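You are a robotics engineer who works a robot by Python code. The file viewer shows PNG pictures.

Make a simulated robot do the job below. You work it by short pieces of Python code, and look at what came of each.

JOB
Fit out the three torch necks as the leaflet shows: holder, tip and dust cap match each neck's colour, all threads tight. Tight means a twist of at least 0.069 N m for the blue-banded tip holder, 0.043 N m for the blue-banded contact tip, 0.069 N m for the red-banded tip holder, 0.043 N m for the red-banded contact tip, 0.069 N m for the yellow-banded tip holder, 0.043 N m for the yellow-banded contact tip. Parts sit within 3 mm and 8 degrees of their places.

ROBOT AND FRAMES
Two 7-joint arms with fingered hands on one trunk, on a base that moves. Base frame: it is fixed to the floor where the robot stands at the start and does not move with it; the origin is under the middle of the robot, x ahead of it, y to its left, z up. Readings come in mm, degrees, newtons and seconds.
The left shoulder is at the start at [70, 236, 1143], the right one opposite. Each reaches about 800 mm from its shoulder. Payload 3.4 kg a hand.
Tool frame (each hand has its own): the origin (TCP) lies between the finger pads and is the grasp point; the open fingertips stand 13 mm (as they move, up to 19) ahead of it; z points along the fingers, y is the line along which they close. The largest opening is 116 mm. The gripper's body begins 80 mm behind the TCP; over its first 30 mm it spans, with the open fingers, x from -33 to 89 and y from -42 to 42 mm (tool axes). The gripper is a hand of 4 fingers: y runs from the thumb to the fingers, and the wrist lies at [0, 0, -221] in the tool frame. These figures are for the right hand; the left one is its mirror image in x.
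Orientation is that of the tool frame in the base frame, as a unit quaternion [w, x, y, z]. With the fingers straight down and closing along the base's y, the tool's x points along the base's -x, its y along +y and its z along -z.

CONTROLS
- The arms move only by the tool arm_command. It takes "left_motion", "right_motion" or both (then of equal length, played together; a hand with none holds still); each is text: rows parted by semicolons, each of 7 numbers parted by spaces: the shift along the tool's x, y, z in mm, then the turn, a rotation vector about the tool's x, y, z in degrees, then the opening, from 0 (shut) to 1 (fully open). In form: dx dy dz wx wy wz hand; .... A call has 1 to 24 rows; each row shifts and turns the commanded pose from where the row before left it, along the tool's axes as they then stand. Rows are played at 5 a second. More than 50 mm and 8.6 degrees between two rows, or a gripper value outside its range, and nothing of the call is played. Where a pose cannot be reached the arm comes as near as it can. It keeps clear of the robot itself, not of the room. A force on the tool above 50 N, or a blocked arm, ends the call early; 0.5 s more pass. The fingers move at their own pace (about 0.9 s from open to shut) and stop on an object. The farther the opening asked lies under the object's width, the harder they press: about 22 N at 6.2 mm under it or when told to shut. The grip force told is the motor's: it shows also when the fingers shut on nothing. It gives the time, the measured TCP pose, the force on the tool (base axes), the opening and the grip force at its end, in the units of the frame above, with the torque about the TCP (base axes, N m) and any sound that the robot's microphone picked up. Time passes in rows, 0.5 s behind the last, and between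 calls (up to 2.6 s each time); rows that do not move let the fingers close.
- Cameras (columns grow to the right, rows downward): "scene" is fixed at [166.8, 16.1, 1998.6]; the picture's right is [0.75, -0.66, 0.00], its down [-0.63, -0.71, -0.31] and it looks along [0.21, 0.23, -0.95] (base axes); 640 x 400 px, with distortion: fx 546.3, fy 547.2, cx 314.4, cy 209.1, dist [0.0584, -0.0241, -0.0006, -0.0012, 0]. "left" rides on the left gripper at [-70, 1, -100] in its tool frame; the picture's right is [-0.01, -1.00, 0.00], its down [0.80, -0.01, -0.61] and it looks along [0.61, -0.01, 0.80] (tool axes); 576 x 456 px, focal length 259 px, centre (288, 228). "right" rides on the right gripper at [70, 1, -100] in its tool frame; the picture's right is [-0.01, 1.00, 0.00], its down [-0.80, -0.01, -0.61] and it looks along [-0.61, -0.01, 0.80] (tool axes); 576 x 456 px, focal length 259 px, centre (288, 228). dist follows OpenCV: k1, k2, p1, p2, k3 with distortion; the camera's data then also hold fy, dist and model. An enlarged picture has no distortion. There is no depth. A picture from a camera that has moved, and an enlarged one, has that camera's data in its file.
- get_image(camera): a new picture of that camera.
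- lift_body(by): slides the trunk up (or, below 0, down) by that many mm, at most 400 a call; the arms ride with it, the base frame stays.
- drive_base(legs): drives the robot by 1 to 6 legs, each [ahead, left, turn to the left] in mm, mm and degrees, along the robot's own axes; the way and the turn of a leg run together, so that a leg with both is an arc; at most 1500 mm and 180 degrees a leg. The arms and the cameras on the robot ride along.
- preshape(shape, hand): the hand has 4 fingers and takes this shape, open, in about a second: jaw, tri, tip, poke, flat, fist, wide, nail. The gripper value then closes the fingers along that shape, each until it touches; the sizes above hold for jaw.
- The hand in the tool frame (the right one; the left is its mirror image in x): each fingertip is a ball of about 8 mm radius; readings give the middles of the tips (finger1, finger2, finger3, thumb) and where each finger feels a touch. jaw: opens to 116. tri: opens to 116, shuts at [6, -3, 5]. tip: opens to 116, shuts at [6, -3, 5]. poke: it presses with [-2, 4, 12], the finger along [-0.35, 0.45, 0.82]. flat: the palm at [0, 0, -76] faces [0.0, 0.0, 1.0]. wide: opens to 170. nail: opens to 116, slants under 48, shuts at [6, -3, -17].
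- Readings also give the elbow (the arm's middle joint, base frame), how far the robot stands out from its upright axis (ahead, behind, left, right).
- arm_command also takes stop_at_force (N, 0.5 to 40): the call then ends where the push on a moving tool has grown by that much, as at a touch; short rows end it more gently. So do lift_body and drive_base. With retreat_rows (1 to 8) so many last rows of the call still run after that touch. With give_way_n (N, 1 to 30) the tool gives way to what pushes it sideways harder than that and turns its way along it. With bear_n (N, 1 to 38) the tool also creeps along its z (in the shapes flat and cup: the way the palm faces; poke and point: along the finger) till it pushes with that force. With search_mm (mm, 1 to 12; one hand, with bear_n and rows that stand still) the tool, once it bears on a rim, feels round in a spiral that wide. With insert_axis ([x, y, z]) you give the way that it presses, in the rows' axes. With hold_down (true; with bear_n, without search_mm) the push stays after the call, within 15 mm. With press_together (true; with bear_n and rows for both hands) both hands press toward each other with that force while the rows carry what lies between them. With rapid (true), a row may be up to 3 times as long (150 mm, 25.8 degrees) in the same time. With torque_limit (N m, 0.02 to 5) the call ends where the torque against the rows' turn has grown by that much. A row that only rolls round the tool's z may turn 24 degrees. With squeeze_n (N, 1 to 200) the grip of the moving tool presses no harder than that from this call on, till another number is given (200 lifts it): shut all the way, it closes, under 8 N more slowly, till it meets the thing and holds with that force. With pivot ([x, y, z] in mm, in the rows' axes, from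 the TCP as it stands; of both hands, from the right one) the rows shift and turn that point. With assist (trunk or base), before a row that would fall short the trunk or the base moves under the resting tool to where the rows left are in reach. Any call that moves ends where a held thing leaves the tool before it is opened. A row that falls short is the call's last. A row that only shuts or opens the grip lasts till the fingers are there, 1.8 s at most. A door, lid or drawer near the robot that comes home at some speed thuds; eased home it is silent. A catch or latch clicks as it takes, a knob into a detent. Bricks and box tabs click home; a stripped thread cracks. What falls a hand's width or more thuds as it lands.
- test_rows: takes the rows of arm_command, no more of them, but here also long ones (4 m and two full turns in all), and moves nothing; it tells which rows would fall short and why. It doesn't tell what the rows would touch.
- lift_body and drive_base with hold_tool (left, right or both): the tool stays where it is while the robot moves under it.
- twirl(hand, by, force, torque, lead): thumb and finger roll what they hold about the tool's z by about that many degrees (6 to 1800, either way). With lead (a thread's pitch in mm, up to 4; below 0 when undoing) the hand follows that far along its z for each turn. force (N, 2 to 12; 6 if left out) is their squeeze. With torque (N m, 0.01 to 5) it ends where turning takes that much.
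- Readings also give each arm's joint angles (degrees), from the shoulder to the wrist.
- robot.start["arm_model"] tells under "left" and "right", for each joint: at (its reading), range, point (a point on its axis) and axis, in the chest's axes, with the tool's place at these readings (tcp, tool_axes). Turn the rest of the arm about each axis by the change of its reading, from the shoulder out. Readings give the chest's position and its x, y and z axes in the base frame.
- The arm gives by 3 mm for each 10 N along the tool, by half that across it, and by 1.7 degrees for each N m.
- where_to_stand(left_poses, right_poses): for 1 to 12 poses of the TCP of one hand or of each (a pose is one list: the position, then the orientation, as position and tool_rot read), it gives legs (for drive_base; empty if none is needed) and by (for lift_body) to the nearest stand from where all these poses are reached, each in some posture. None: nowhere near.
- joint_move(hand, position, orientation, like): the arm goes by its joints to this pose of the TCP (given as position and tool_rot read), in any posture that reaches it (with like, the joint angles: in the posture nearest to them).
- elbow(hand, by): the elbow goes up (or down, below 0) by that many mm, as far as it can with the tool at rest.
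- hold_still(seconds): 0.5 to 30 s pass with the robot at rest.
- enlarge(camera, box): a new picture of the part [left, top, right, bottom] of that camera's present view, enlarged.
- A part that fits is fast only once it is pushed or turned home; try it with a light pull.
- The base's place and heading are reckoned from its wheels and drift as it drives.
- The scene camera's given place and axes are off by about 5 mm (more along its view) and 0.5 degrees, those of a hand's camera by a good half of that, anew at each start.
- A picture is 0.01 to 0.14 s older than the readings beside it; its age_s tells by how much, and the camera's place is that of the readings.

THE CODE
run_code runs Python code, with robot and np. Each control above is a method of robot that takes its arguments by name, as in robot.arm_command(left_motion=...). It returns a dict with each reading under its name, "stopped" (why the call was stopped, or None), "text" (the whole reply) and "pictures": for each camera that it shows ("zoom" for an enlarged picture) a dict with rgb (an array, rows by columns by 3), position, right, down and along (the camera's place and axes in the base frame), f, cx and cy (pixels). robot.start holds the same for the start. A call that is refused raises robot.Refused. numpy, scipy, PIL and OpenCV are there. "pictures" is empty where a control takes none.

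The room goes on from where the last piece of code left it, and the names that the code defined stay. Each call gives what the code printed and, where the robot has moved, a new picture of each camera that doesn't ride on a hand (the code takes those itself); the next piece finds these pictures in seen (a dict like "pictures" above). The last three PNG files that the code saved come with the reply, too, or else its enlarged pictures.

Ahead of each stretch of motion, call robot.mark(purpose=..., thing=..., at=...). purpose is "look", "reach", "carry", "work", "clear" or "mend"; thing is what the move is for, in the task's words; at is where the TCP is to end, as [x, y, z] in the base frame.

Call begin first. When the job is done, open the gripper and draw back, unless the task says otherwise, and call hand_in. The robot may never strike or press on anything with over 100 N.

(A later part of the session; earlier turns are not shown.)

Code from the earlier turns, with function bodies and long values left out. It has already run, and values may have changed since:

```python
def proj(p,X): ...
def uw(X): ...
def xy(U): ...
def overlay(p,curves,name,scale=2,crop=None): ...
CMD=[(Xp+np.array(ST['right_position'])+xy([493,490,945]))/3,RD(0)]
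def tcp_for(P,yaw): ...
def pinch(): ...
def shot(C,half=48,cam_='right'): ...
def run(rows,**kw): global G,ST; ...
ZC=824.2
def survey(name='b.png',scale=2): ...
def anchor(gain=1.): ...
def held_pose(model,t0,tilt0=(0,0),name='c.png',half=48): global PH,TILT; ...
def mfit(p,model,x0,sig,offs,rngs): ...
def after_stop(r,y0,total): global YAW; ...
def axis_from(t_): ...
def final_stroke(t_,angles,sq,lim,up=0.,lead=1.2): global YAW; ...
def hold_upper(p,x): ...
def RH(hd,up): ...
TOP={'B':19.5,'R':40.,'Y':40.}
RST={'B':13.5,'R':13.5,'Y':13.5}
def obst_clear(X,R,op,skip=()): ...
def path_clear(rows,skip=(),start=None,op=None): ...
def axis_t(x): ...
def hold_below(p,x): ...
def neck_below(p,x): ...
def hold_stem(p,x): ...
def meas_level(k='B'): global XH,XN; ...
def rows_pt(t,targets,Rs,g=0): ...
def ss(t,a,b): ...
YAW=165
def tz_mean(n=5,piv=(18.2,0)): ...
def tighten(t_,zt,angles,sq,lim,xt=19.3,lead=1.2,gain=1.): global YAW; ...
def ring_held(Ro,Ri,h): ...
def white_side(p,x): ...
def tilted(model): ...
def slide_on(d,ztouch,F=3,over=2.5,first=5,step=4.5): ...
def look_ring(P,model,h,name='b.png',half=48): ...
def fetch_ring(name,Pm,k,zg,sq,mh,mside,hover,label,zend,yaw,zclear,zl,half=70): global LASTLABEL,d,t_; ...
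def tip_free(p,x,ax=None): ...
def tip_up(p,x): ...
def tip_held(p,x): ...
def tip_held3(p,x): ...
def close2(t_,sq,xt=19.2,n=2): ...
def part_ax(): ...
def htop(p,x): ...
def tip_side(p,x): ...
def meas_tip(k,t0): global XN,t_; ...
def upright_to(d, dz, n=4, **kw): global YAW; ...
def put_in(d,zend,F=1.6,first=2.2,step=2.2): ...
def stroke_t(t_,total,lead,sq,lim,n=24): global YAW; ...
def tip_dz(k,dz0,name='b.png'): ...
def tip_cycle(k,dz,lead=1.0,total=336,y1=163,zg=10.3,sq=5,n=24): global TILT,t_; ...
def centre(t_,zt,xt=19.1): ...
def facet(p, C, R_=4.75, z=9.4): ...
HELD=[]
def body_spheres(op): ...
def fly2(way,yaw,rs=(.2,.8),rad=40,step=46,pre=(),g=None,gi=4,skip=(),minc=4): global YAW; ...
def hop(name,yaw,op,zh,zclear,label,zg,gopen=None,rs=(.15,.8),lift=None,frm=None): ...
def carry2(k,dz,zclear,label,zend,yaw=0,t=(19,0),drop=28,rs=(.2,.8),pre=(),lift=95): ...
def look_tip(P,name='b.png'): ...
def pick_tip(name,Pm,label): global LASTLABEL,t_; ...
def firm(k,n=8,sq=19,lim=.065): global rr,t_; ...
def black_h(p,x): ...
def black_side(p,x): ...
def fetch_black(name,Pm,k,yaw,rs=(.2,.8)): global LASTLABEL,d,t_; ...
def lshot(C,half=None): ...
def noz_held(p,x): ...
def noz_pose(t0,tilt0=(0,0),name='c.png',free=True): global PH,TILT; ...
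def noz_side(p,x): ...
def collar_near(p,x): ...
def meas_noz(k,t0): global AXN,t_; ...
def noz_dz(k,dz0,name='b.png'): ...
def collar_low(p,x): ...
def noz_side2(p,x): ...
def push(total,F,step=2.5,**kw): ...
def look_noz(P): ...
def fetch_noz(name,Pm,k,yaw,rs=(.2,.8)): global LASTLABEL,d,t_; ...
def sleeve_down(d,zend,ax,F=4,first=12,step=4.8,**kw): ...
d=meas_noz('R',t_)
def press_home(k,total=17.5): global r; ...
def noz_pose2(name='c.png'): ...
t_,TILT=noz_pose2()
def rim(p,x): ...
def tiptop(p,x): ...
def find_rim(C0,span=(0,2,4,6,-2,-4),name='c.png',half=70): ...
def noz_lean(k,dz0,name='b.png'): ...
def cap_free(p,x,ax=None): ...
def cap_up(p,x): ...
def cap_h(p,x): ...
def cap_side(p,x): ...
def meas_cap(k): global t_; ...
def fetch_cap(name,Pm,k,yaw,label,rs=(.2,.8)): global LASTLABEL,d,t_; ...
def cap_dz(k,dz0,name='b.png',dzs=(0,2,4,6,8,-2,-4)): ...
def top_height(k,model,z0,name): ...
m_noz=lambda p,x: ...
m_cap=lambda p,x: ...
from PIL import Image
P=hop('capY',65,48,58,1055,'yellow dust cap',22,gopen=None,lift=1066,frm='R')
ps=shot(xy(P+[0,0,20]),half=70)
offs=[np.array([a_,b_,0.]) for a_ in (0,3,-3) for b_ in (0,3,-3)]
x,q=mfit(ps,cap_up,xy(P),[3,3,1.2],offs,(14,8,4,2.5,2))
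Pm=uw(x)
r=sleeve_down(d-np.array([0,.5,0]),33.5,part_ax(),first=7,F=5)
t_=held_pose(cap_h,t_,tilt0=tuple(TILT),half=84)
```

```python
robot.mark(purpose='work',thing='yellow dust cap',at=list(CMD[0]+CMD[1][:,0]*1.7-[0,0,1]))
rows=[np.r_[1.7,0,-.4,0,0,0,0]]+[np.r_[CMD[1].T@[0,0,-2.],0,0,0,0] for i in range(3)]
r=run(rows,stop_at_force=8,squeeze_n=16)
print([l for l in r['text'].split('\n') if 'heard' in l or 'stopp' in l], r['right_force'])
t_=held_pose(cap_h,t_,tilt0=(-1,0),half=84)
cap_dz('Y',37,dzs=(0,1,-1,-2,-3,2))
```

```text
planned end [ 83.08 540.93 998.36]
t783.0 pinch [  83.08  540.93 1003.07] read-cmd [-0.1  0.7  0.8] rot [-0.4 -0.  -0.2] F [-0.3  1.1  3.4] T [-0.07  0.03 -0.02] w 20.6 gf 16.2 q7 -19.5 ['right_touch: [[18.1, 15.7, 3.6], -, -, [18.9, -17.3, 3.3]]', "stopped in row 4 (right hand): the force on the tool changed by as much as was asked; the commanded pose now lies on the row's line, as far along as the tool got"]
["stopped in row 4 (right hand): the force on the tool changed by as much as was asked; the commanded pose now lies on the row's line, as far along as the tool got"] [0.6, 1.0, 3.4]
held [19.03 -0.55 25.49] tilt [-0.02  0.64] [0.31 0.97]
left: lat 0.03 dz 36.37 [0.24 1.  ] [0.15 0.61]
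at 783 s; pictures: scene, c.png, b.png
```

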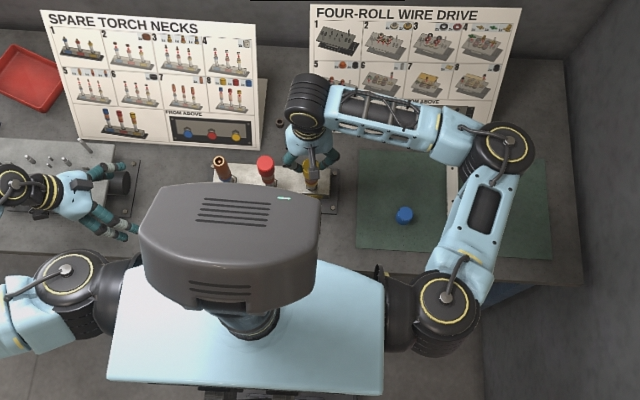

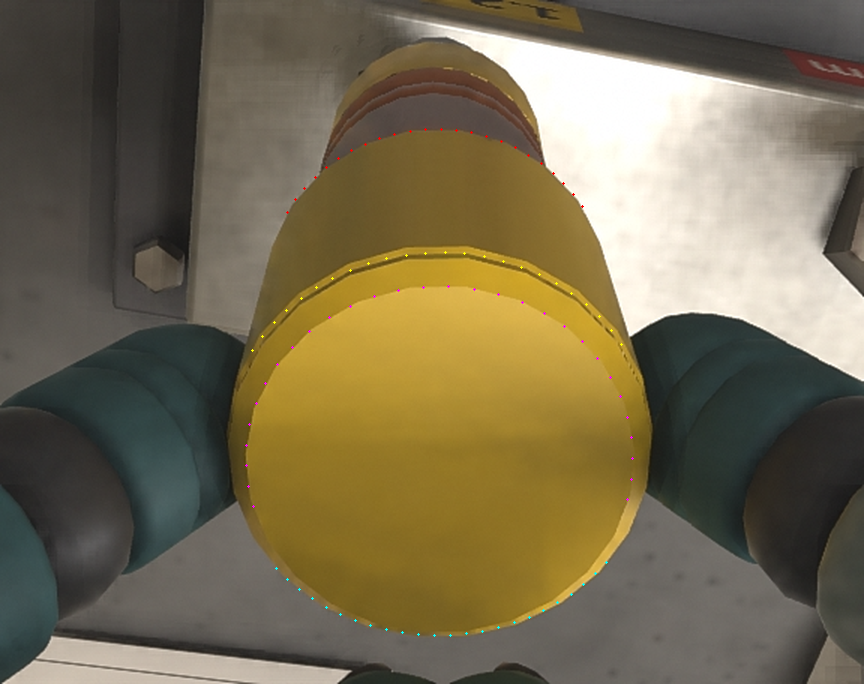

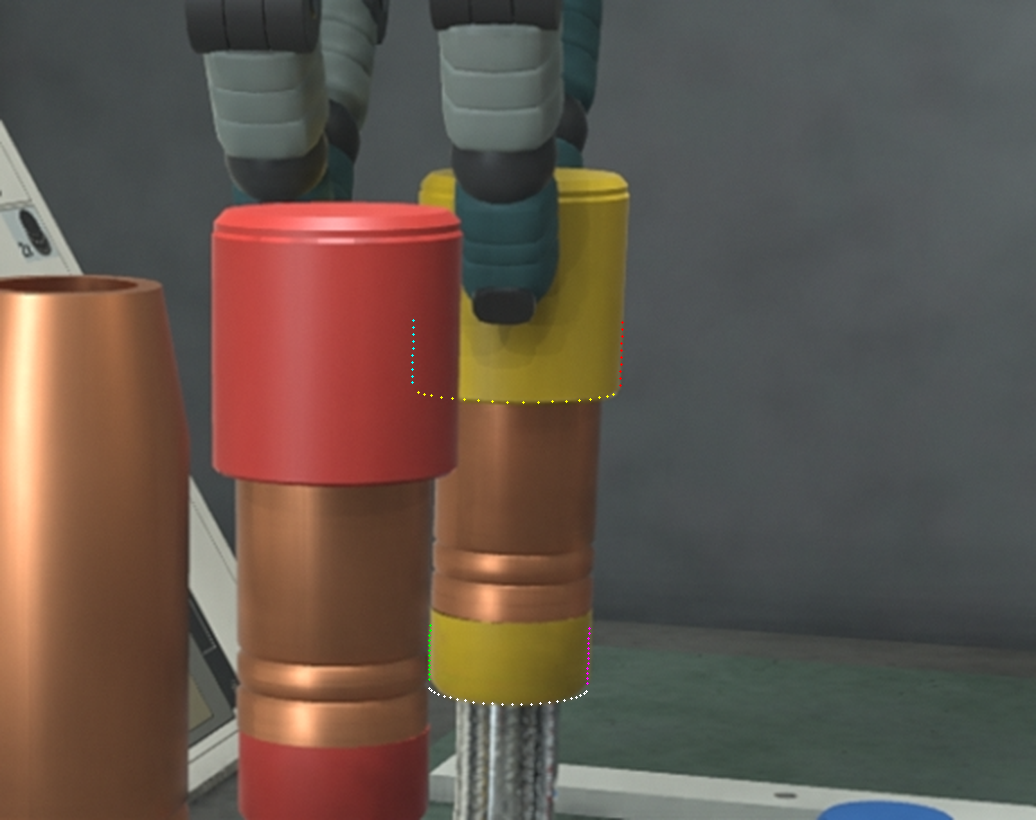

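```python
TOP['Y']=70; RST['Y']=17
P=hop('capB',10,48,58,1050,'blue dust cap',22,gopen=48,lift=1062,frm='Y')
anchor(); survey('a.png')
ps=shot(xy(P+[0,0,20]),half=70)
x,q=mfit(ps,cap_up,xy(P),[3,3,1.2],offs,(14,8,4,2.5,2)); print(uw(x),q,P)
overlay(ps,[proj(ps,c_) for c_ in cap_up(ps,x)],'c.png',1.5)
```

```text
t784.2 pinch [  83.08  540.93 1003.07] read-cmd [-0.6  0.6 -0. ] rot [-0.3 -0.1 -0.2] F [ 0.3 -0.3 -0.2] T [ 0.   -0.03 -0.02] w 48.9 gf 0.0 q7 -19.4 ['right_mean force: [-0.06, 0.01, 1.54]']
   clearance (55.9, 'neckR') rows 10
t787.4 pinch [292.37 507.13 882.2 ] read-cmd [-0.1  0.9 -0. ] rot [-0.1 -0.2  0. ] F [ 0.1 -0.4 -0.3] T [0.03 0.03 0.02] w 48.9 gf 0.0 q7 -44.2 []
[291.96 506.39 824.09] [0.36 0.94] [292.37 507.13 824.2 ]
at 787 s; pictures: scene, a.png, c.png
```

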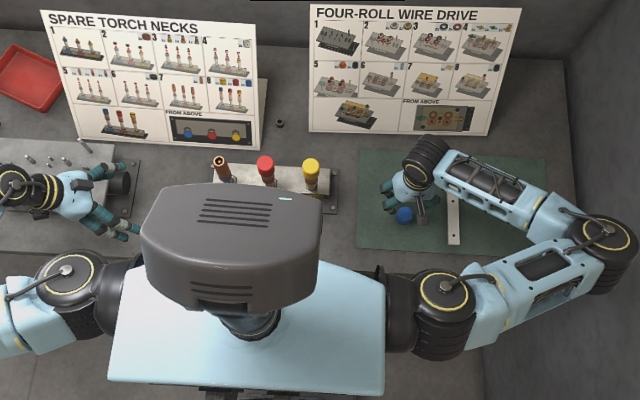

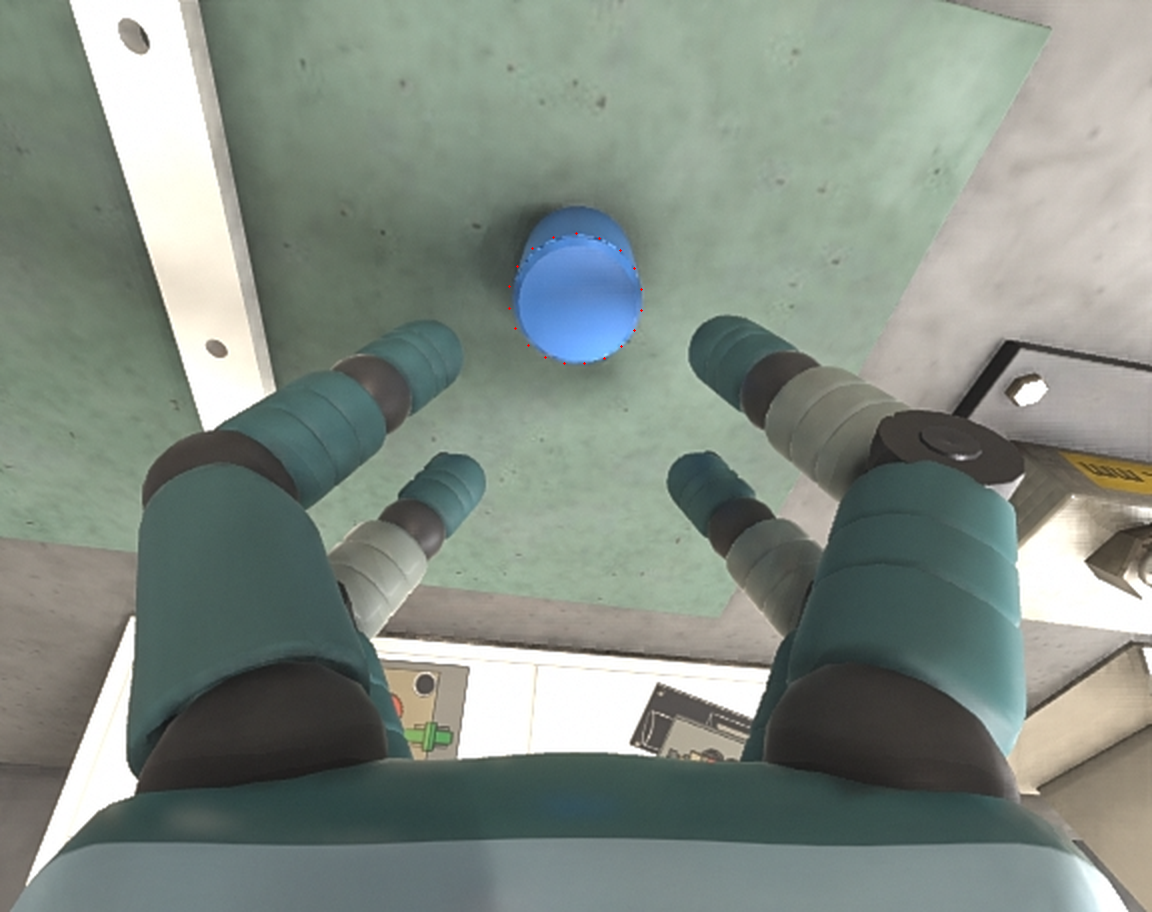

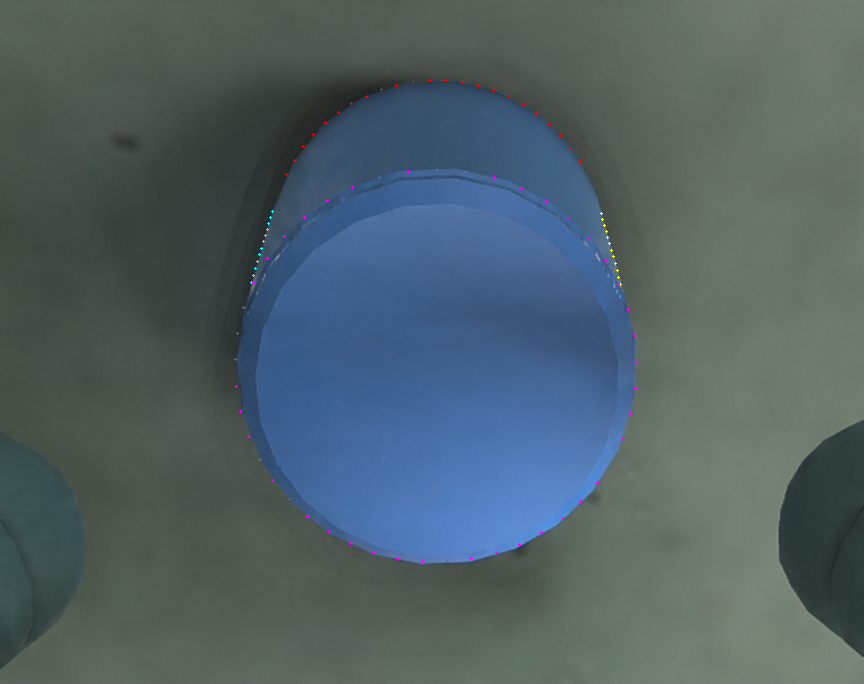

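```python
Pm=uw(x); Pm[2]=ZC+.1
fetch_cap('capB',Pm,'B',10,'blue dust cap')
print(d,t_,TILT)
```

```text
t790.8 pinch [292.35 506.46 846.3 ] read-cmd [0.9 1.8 1.8] rot [-0.1 -0.2  0. ] F [ 0.4 -0.1  0.2] T [ 0.01  0.   -0.03] w 24.7 gf 0.0 q7 -44.0 ['right_mean force: [-0.17, 0.32, 0.13]']
   tips [[19.1, 24.7, 4.5], [-19.2, 10.4, 4.8], [-18.8, -10.3, 3.5], [18.2, -25.5, 3.4]]
held [19.05 -0.61 26.79] tilt [-1.16 -0.6 ] [0.33 0.8 ]
   clearance (30.7, 'neckY') rows 15
t794.4 pinch [ -96.03  542.36 1043.09] read-cmd [-1.5  2.6  0.7] rot [-0.2  0.1 -0.2] F [ 0.1 -0.4 -0.1] T [-0.01  0.03  0.01] w 19.7 gf 7.5 q7 -16.6 ['right_touch: [[17.9, 15.2, 4.0], -, -, [18.8, -17.2, 3.2]]']
held [20.07 -1.24 27.57] tilt [-1.27  0.97] [0.68 0.77]
right d [ 0.38  1.17 68.84] [0.68 1.  ] lat 0.90 | left lat 0.55 dz 69.55 [0.22 1.  ] [0.5  0.97] | fused [ 0.45  0.82 69.55]
[ 0.45  0.82 69.55] [20.07 -1.24 27.57] [-1.27  0.97]
at 794 s; pictures: scene, c.png, a.png, b.png
```

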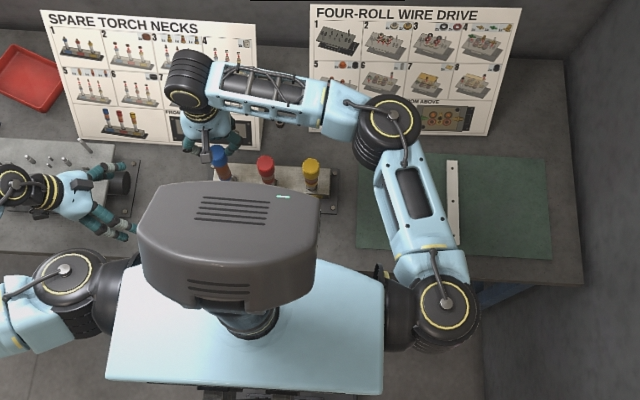

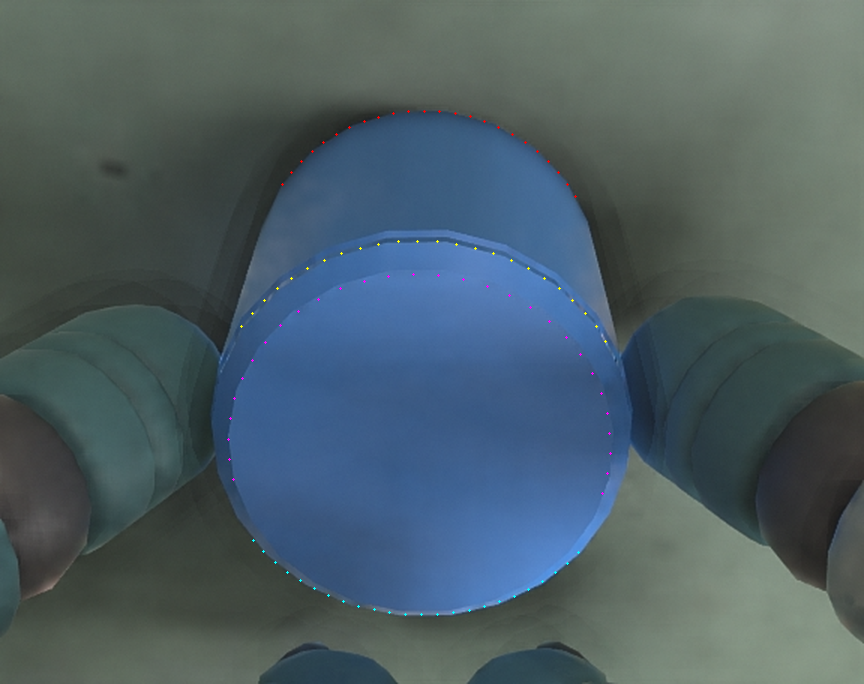

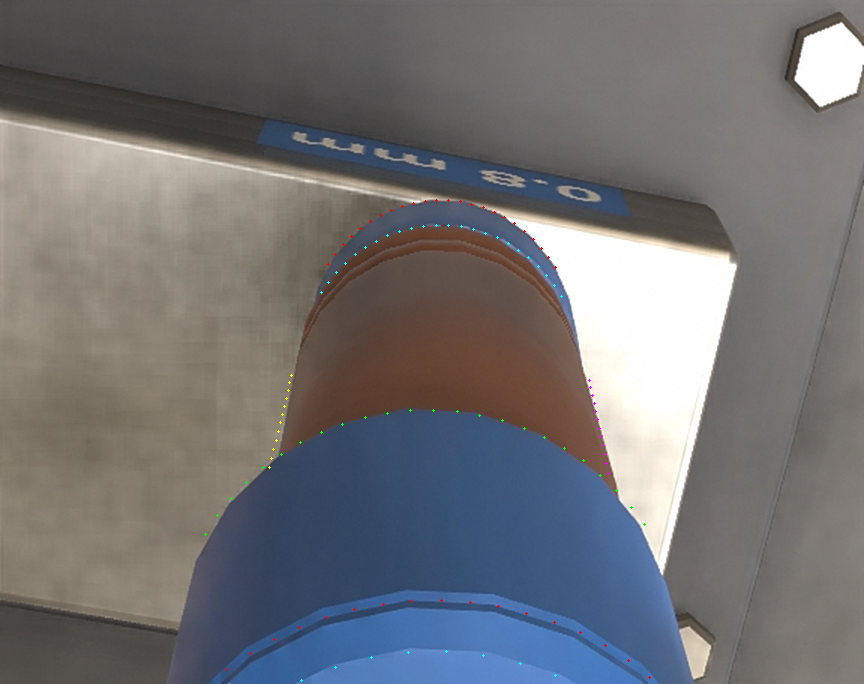

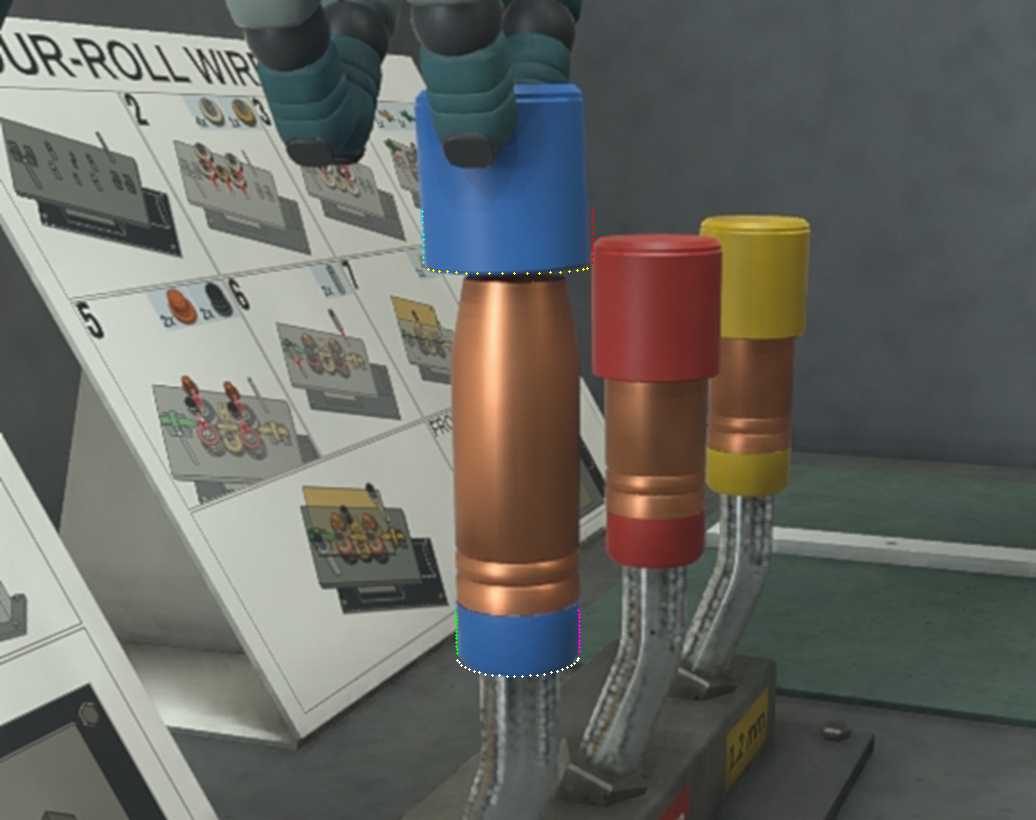

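```python
robot.mark(purpose='carry',thing='blue dust cap',at=list(CMD[0]-[0,0,d[2]-36.3]))
r=sleeve_down(d,32,part_ax(),first=7,F=6)
print([l for l in r['text'].split('\n') if 'heard' in l or 'stopp' in l], r['right_force'])
t_=held_pose(cap_h,t_,tilt0=tuple(TILT),half=84)
cap_dz('B',37,dzs=(0,1,-1,-2,-3,2,4))
```

```text
t796.4 pinch [ -96.02  541.11 1005.58] read-cmd [-0.1  1.1  3.1] rot [-0.1  0.1 -0.1] F [0.2 0.9 4.7] T [-0.04  0.   -0.02] w 19.9 gf 8.3 q7 -15.7 ['right_touch: [[17.5, 15.2, 4.0], -, -, [19.5, -17.0, 4.1]]']
[] [0.8, 0.5, 4.7]
held [19.24 -1.4  31.11] tilt [-2.28  1.13] [0.42 0.94]
left: lat 0.15 dz 36.41 [0.24 1.  ] [0.32 1.  ]
at 796 s; pictures: scene, c.png, b.png
```

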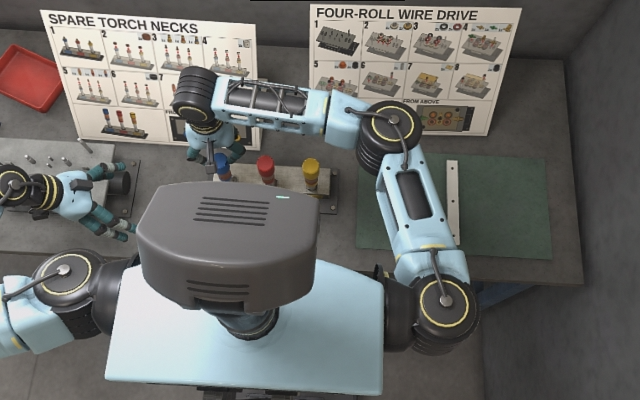

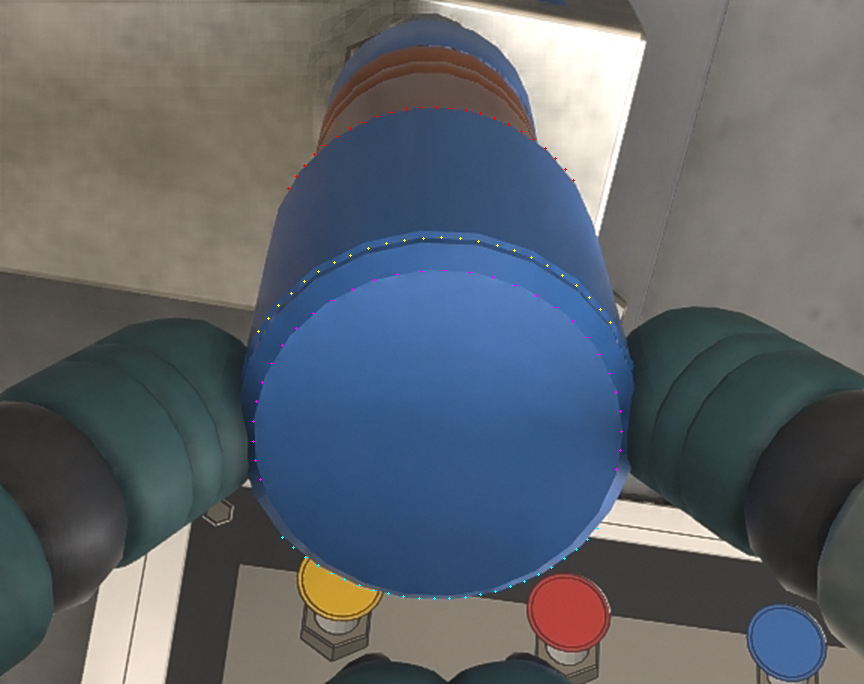

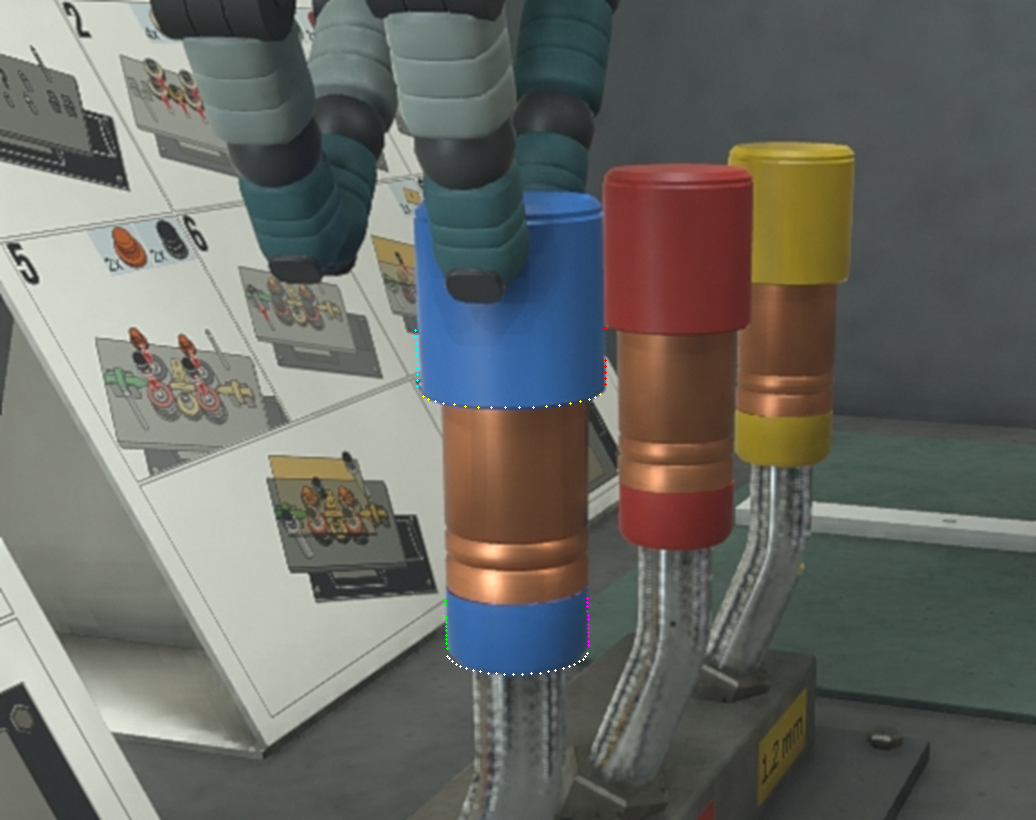

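```python
TOP['B']=70; RST['B']=17; HELD.clear()
P0=pinch(); E=np.array([10,455,1110.])
robot.mark(purpose='clear',thing='blue dust cap',at=list(tcp_for(E,10)))
r=run([np.r_[CMD[1].T@[0,0,1.5],0,0,0,52/116],np.r_[np.zeros(6),52/116]])
print(r['right_grip_width'])
r=fly2([np.r_[P0[:2],1085],E],10,rad=45,g=90,gi=5,skip=('neckB',))
for k,n in zip('BRY',('a.png','b.png','c.png')):
    top_height(k,m_cap,70,n)
```

```text
t798.0 pinch [ -96.02  541.11 1007.08] read-cmd [0.6 1.2 1.2] rot [-0.1  0.1 -0.1] F [ 0.   0.1 -0.5] T [ 0.02 -0.01 -0.02] w 51.8 gf 0.1 q7 -15.6 []
51.8
   clearance (48.9, 'neckR') rows 7
t800.0 pinch [  10.  455. 1110.] read-cmd [0.1 1.6 0.7] rot [-0.1  0.  -0.1] F [ 0.6 -0.4 -0.7] T [ 0.01 -0.02  0.01] w 89.9 gf 0.0 q7 1.2 []
B top at 70.11 [0.3 1. ] [0.38 1.  ]
R top at 68.61 [0.4 1. ] [0.31 0.93]
Y top at 70.54 [0.18 1.  ] [0.41 0.86]
at 800 s; pictures: scene, a.png, b.png, c.png
```

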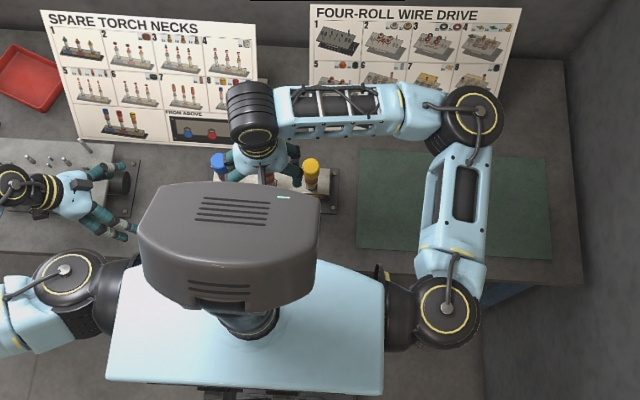

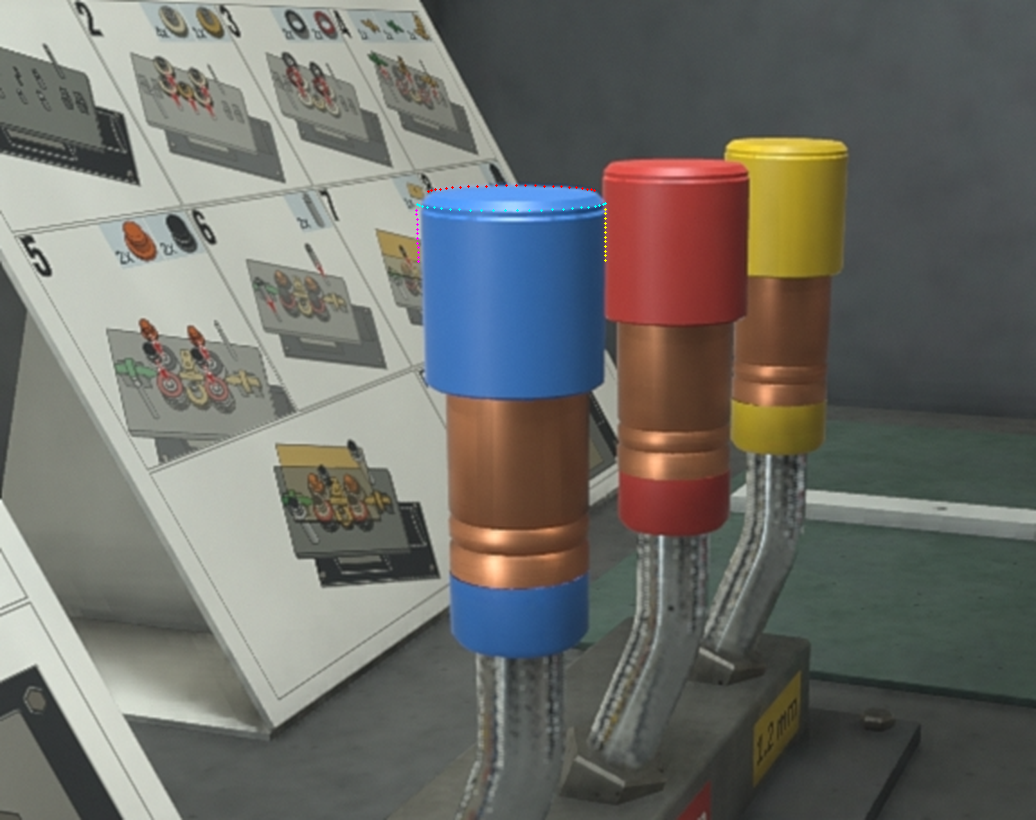

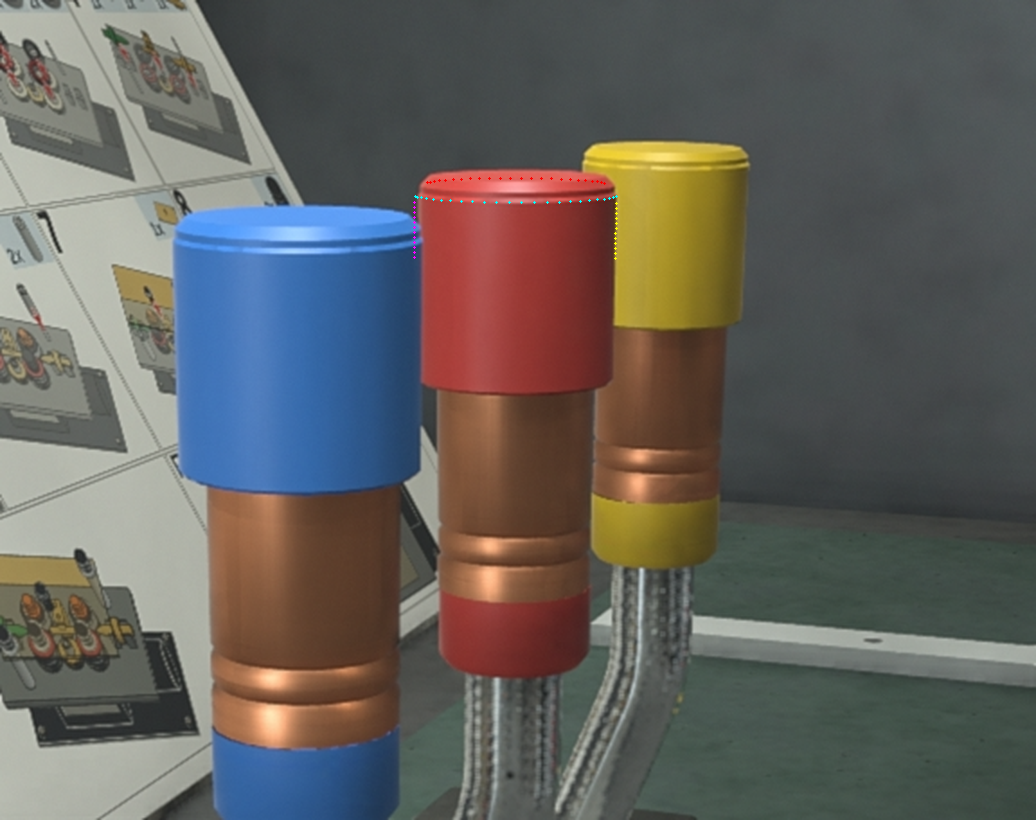

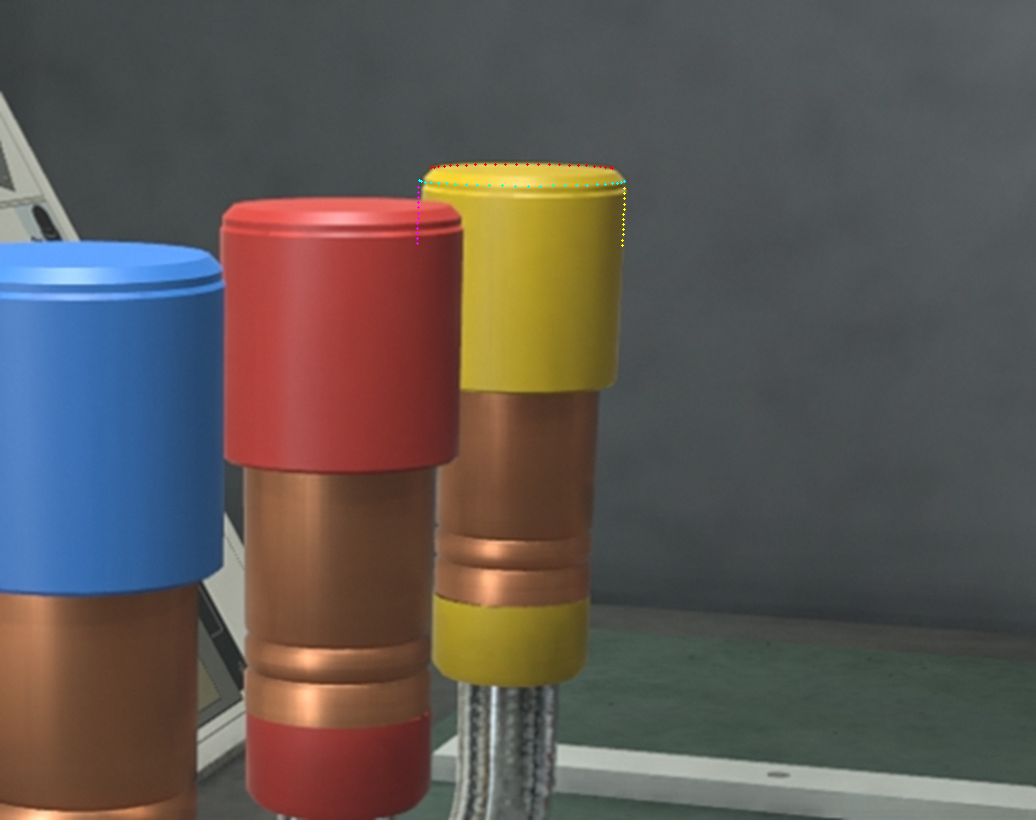

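```python
for k in 'BRY': cap_dz(k,36.4,name='b.png',dzs=(0,1,-1))
p=robot.get_image(camera='right')['pictures']['right']; Image.fromarray(p['rgb']).resize((1152,912),Image.LANCZOS).save('a.png')
p=robot.enlarge(camera='scene',box=[40,0,280,150])['pictures']['zoom']; Image.fromarray(p['rgb']).resize((1280,800),Image.LANCZOS).save('b.png')
p=robot.enlarge(camera='scene',box=[190,90,570,290])['pictures']['zoom']; im=Image.fromarray(p['rgb']); im.resize((im.width*2,im.height*2),Image.LANCZOS).save('c.png')
```

```text
left: lat 0.07 dz 36.09 [0.2 1. ] [0.46 1.  ]
left: lat 0.24 dz 36.36 [0.44 1.  ] [0.39 1.  ]
left: lat 0.13 dz 36.33 [0.19 1.  ] [0.21 0.61]
at 800 s; pictures: a.png, b.png, c.png
```

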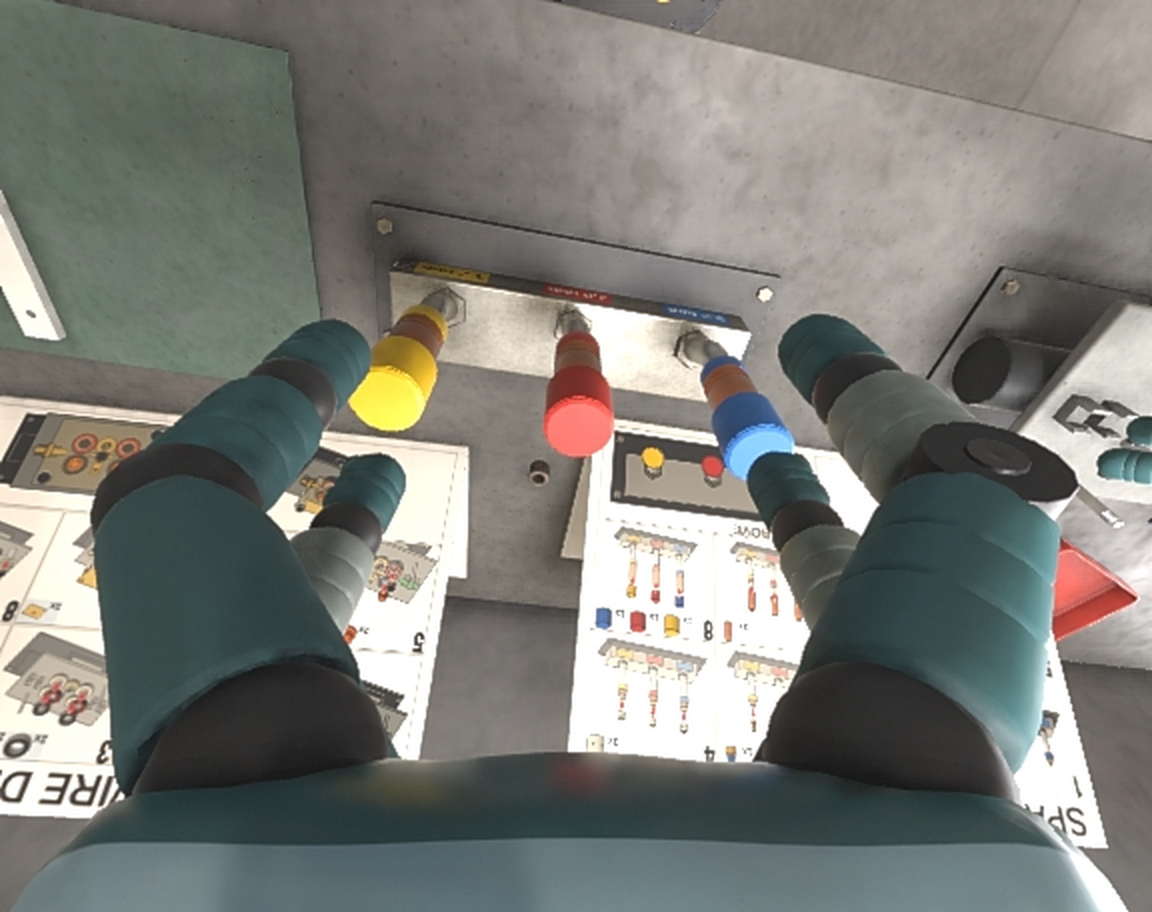

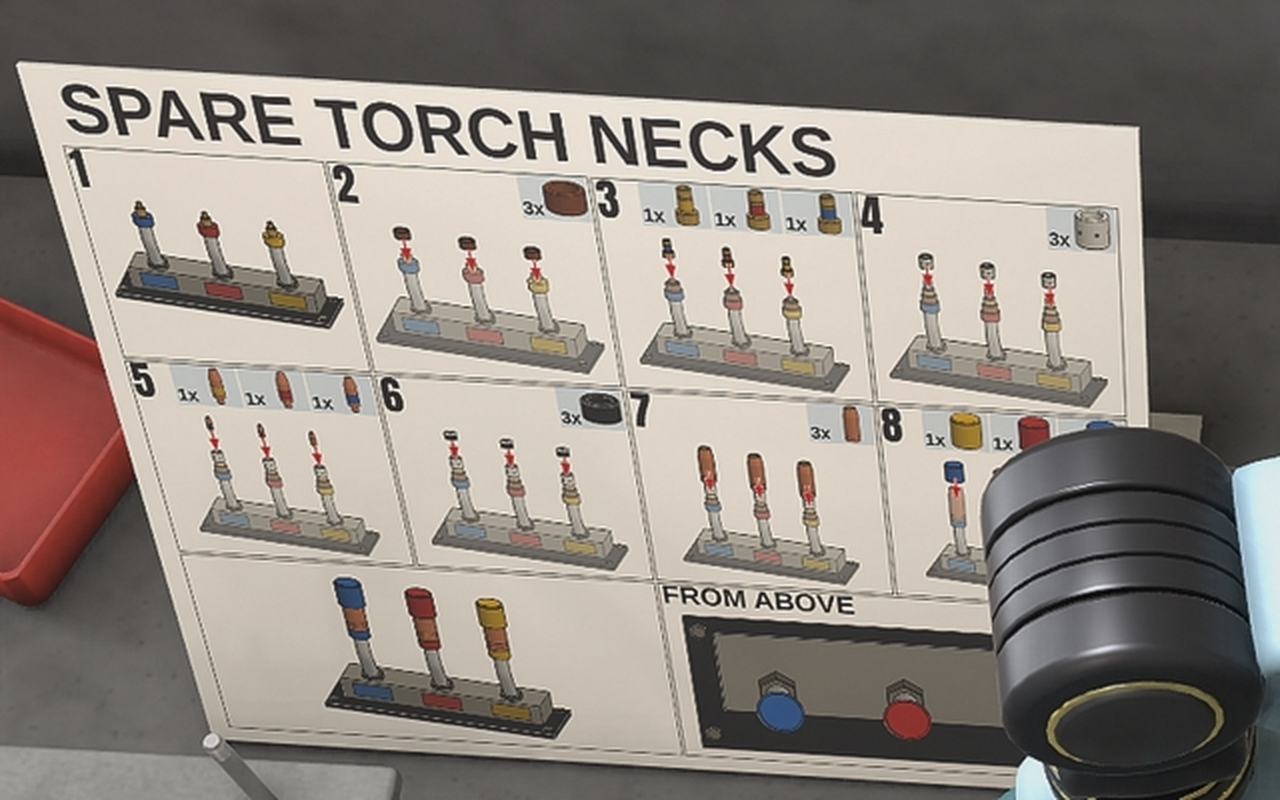

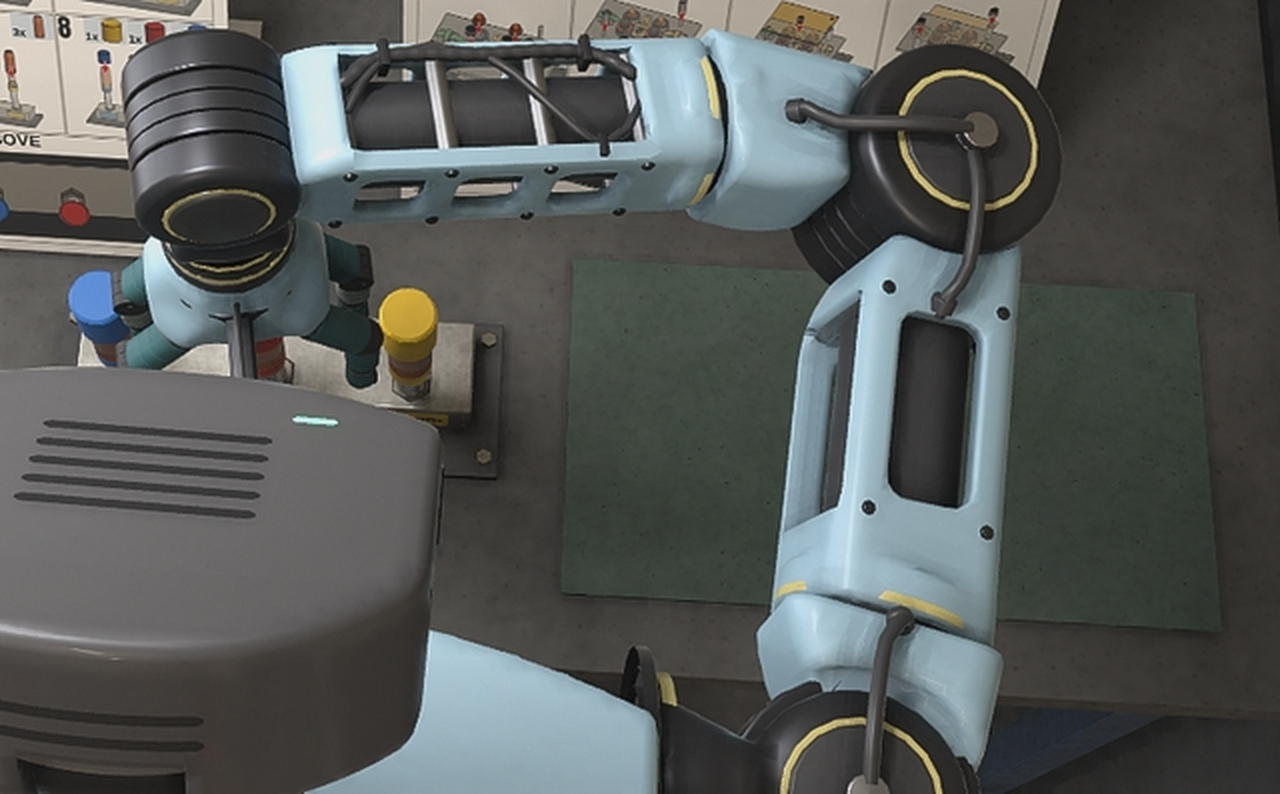

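Request:
hand_in()

```text
Handed in.
```

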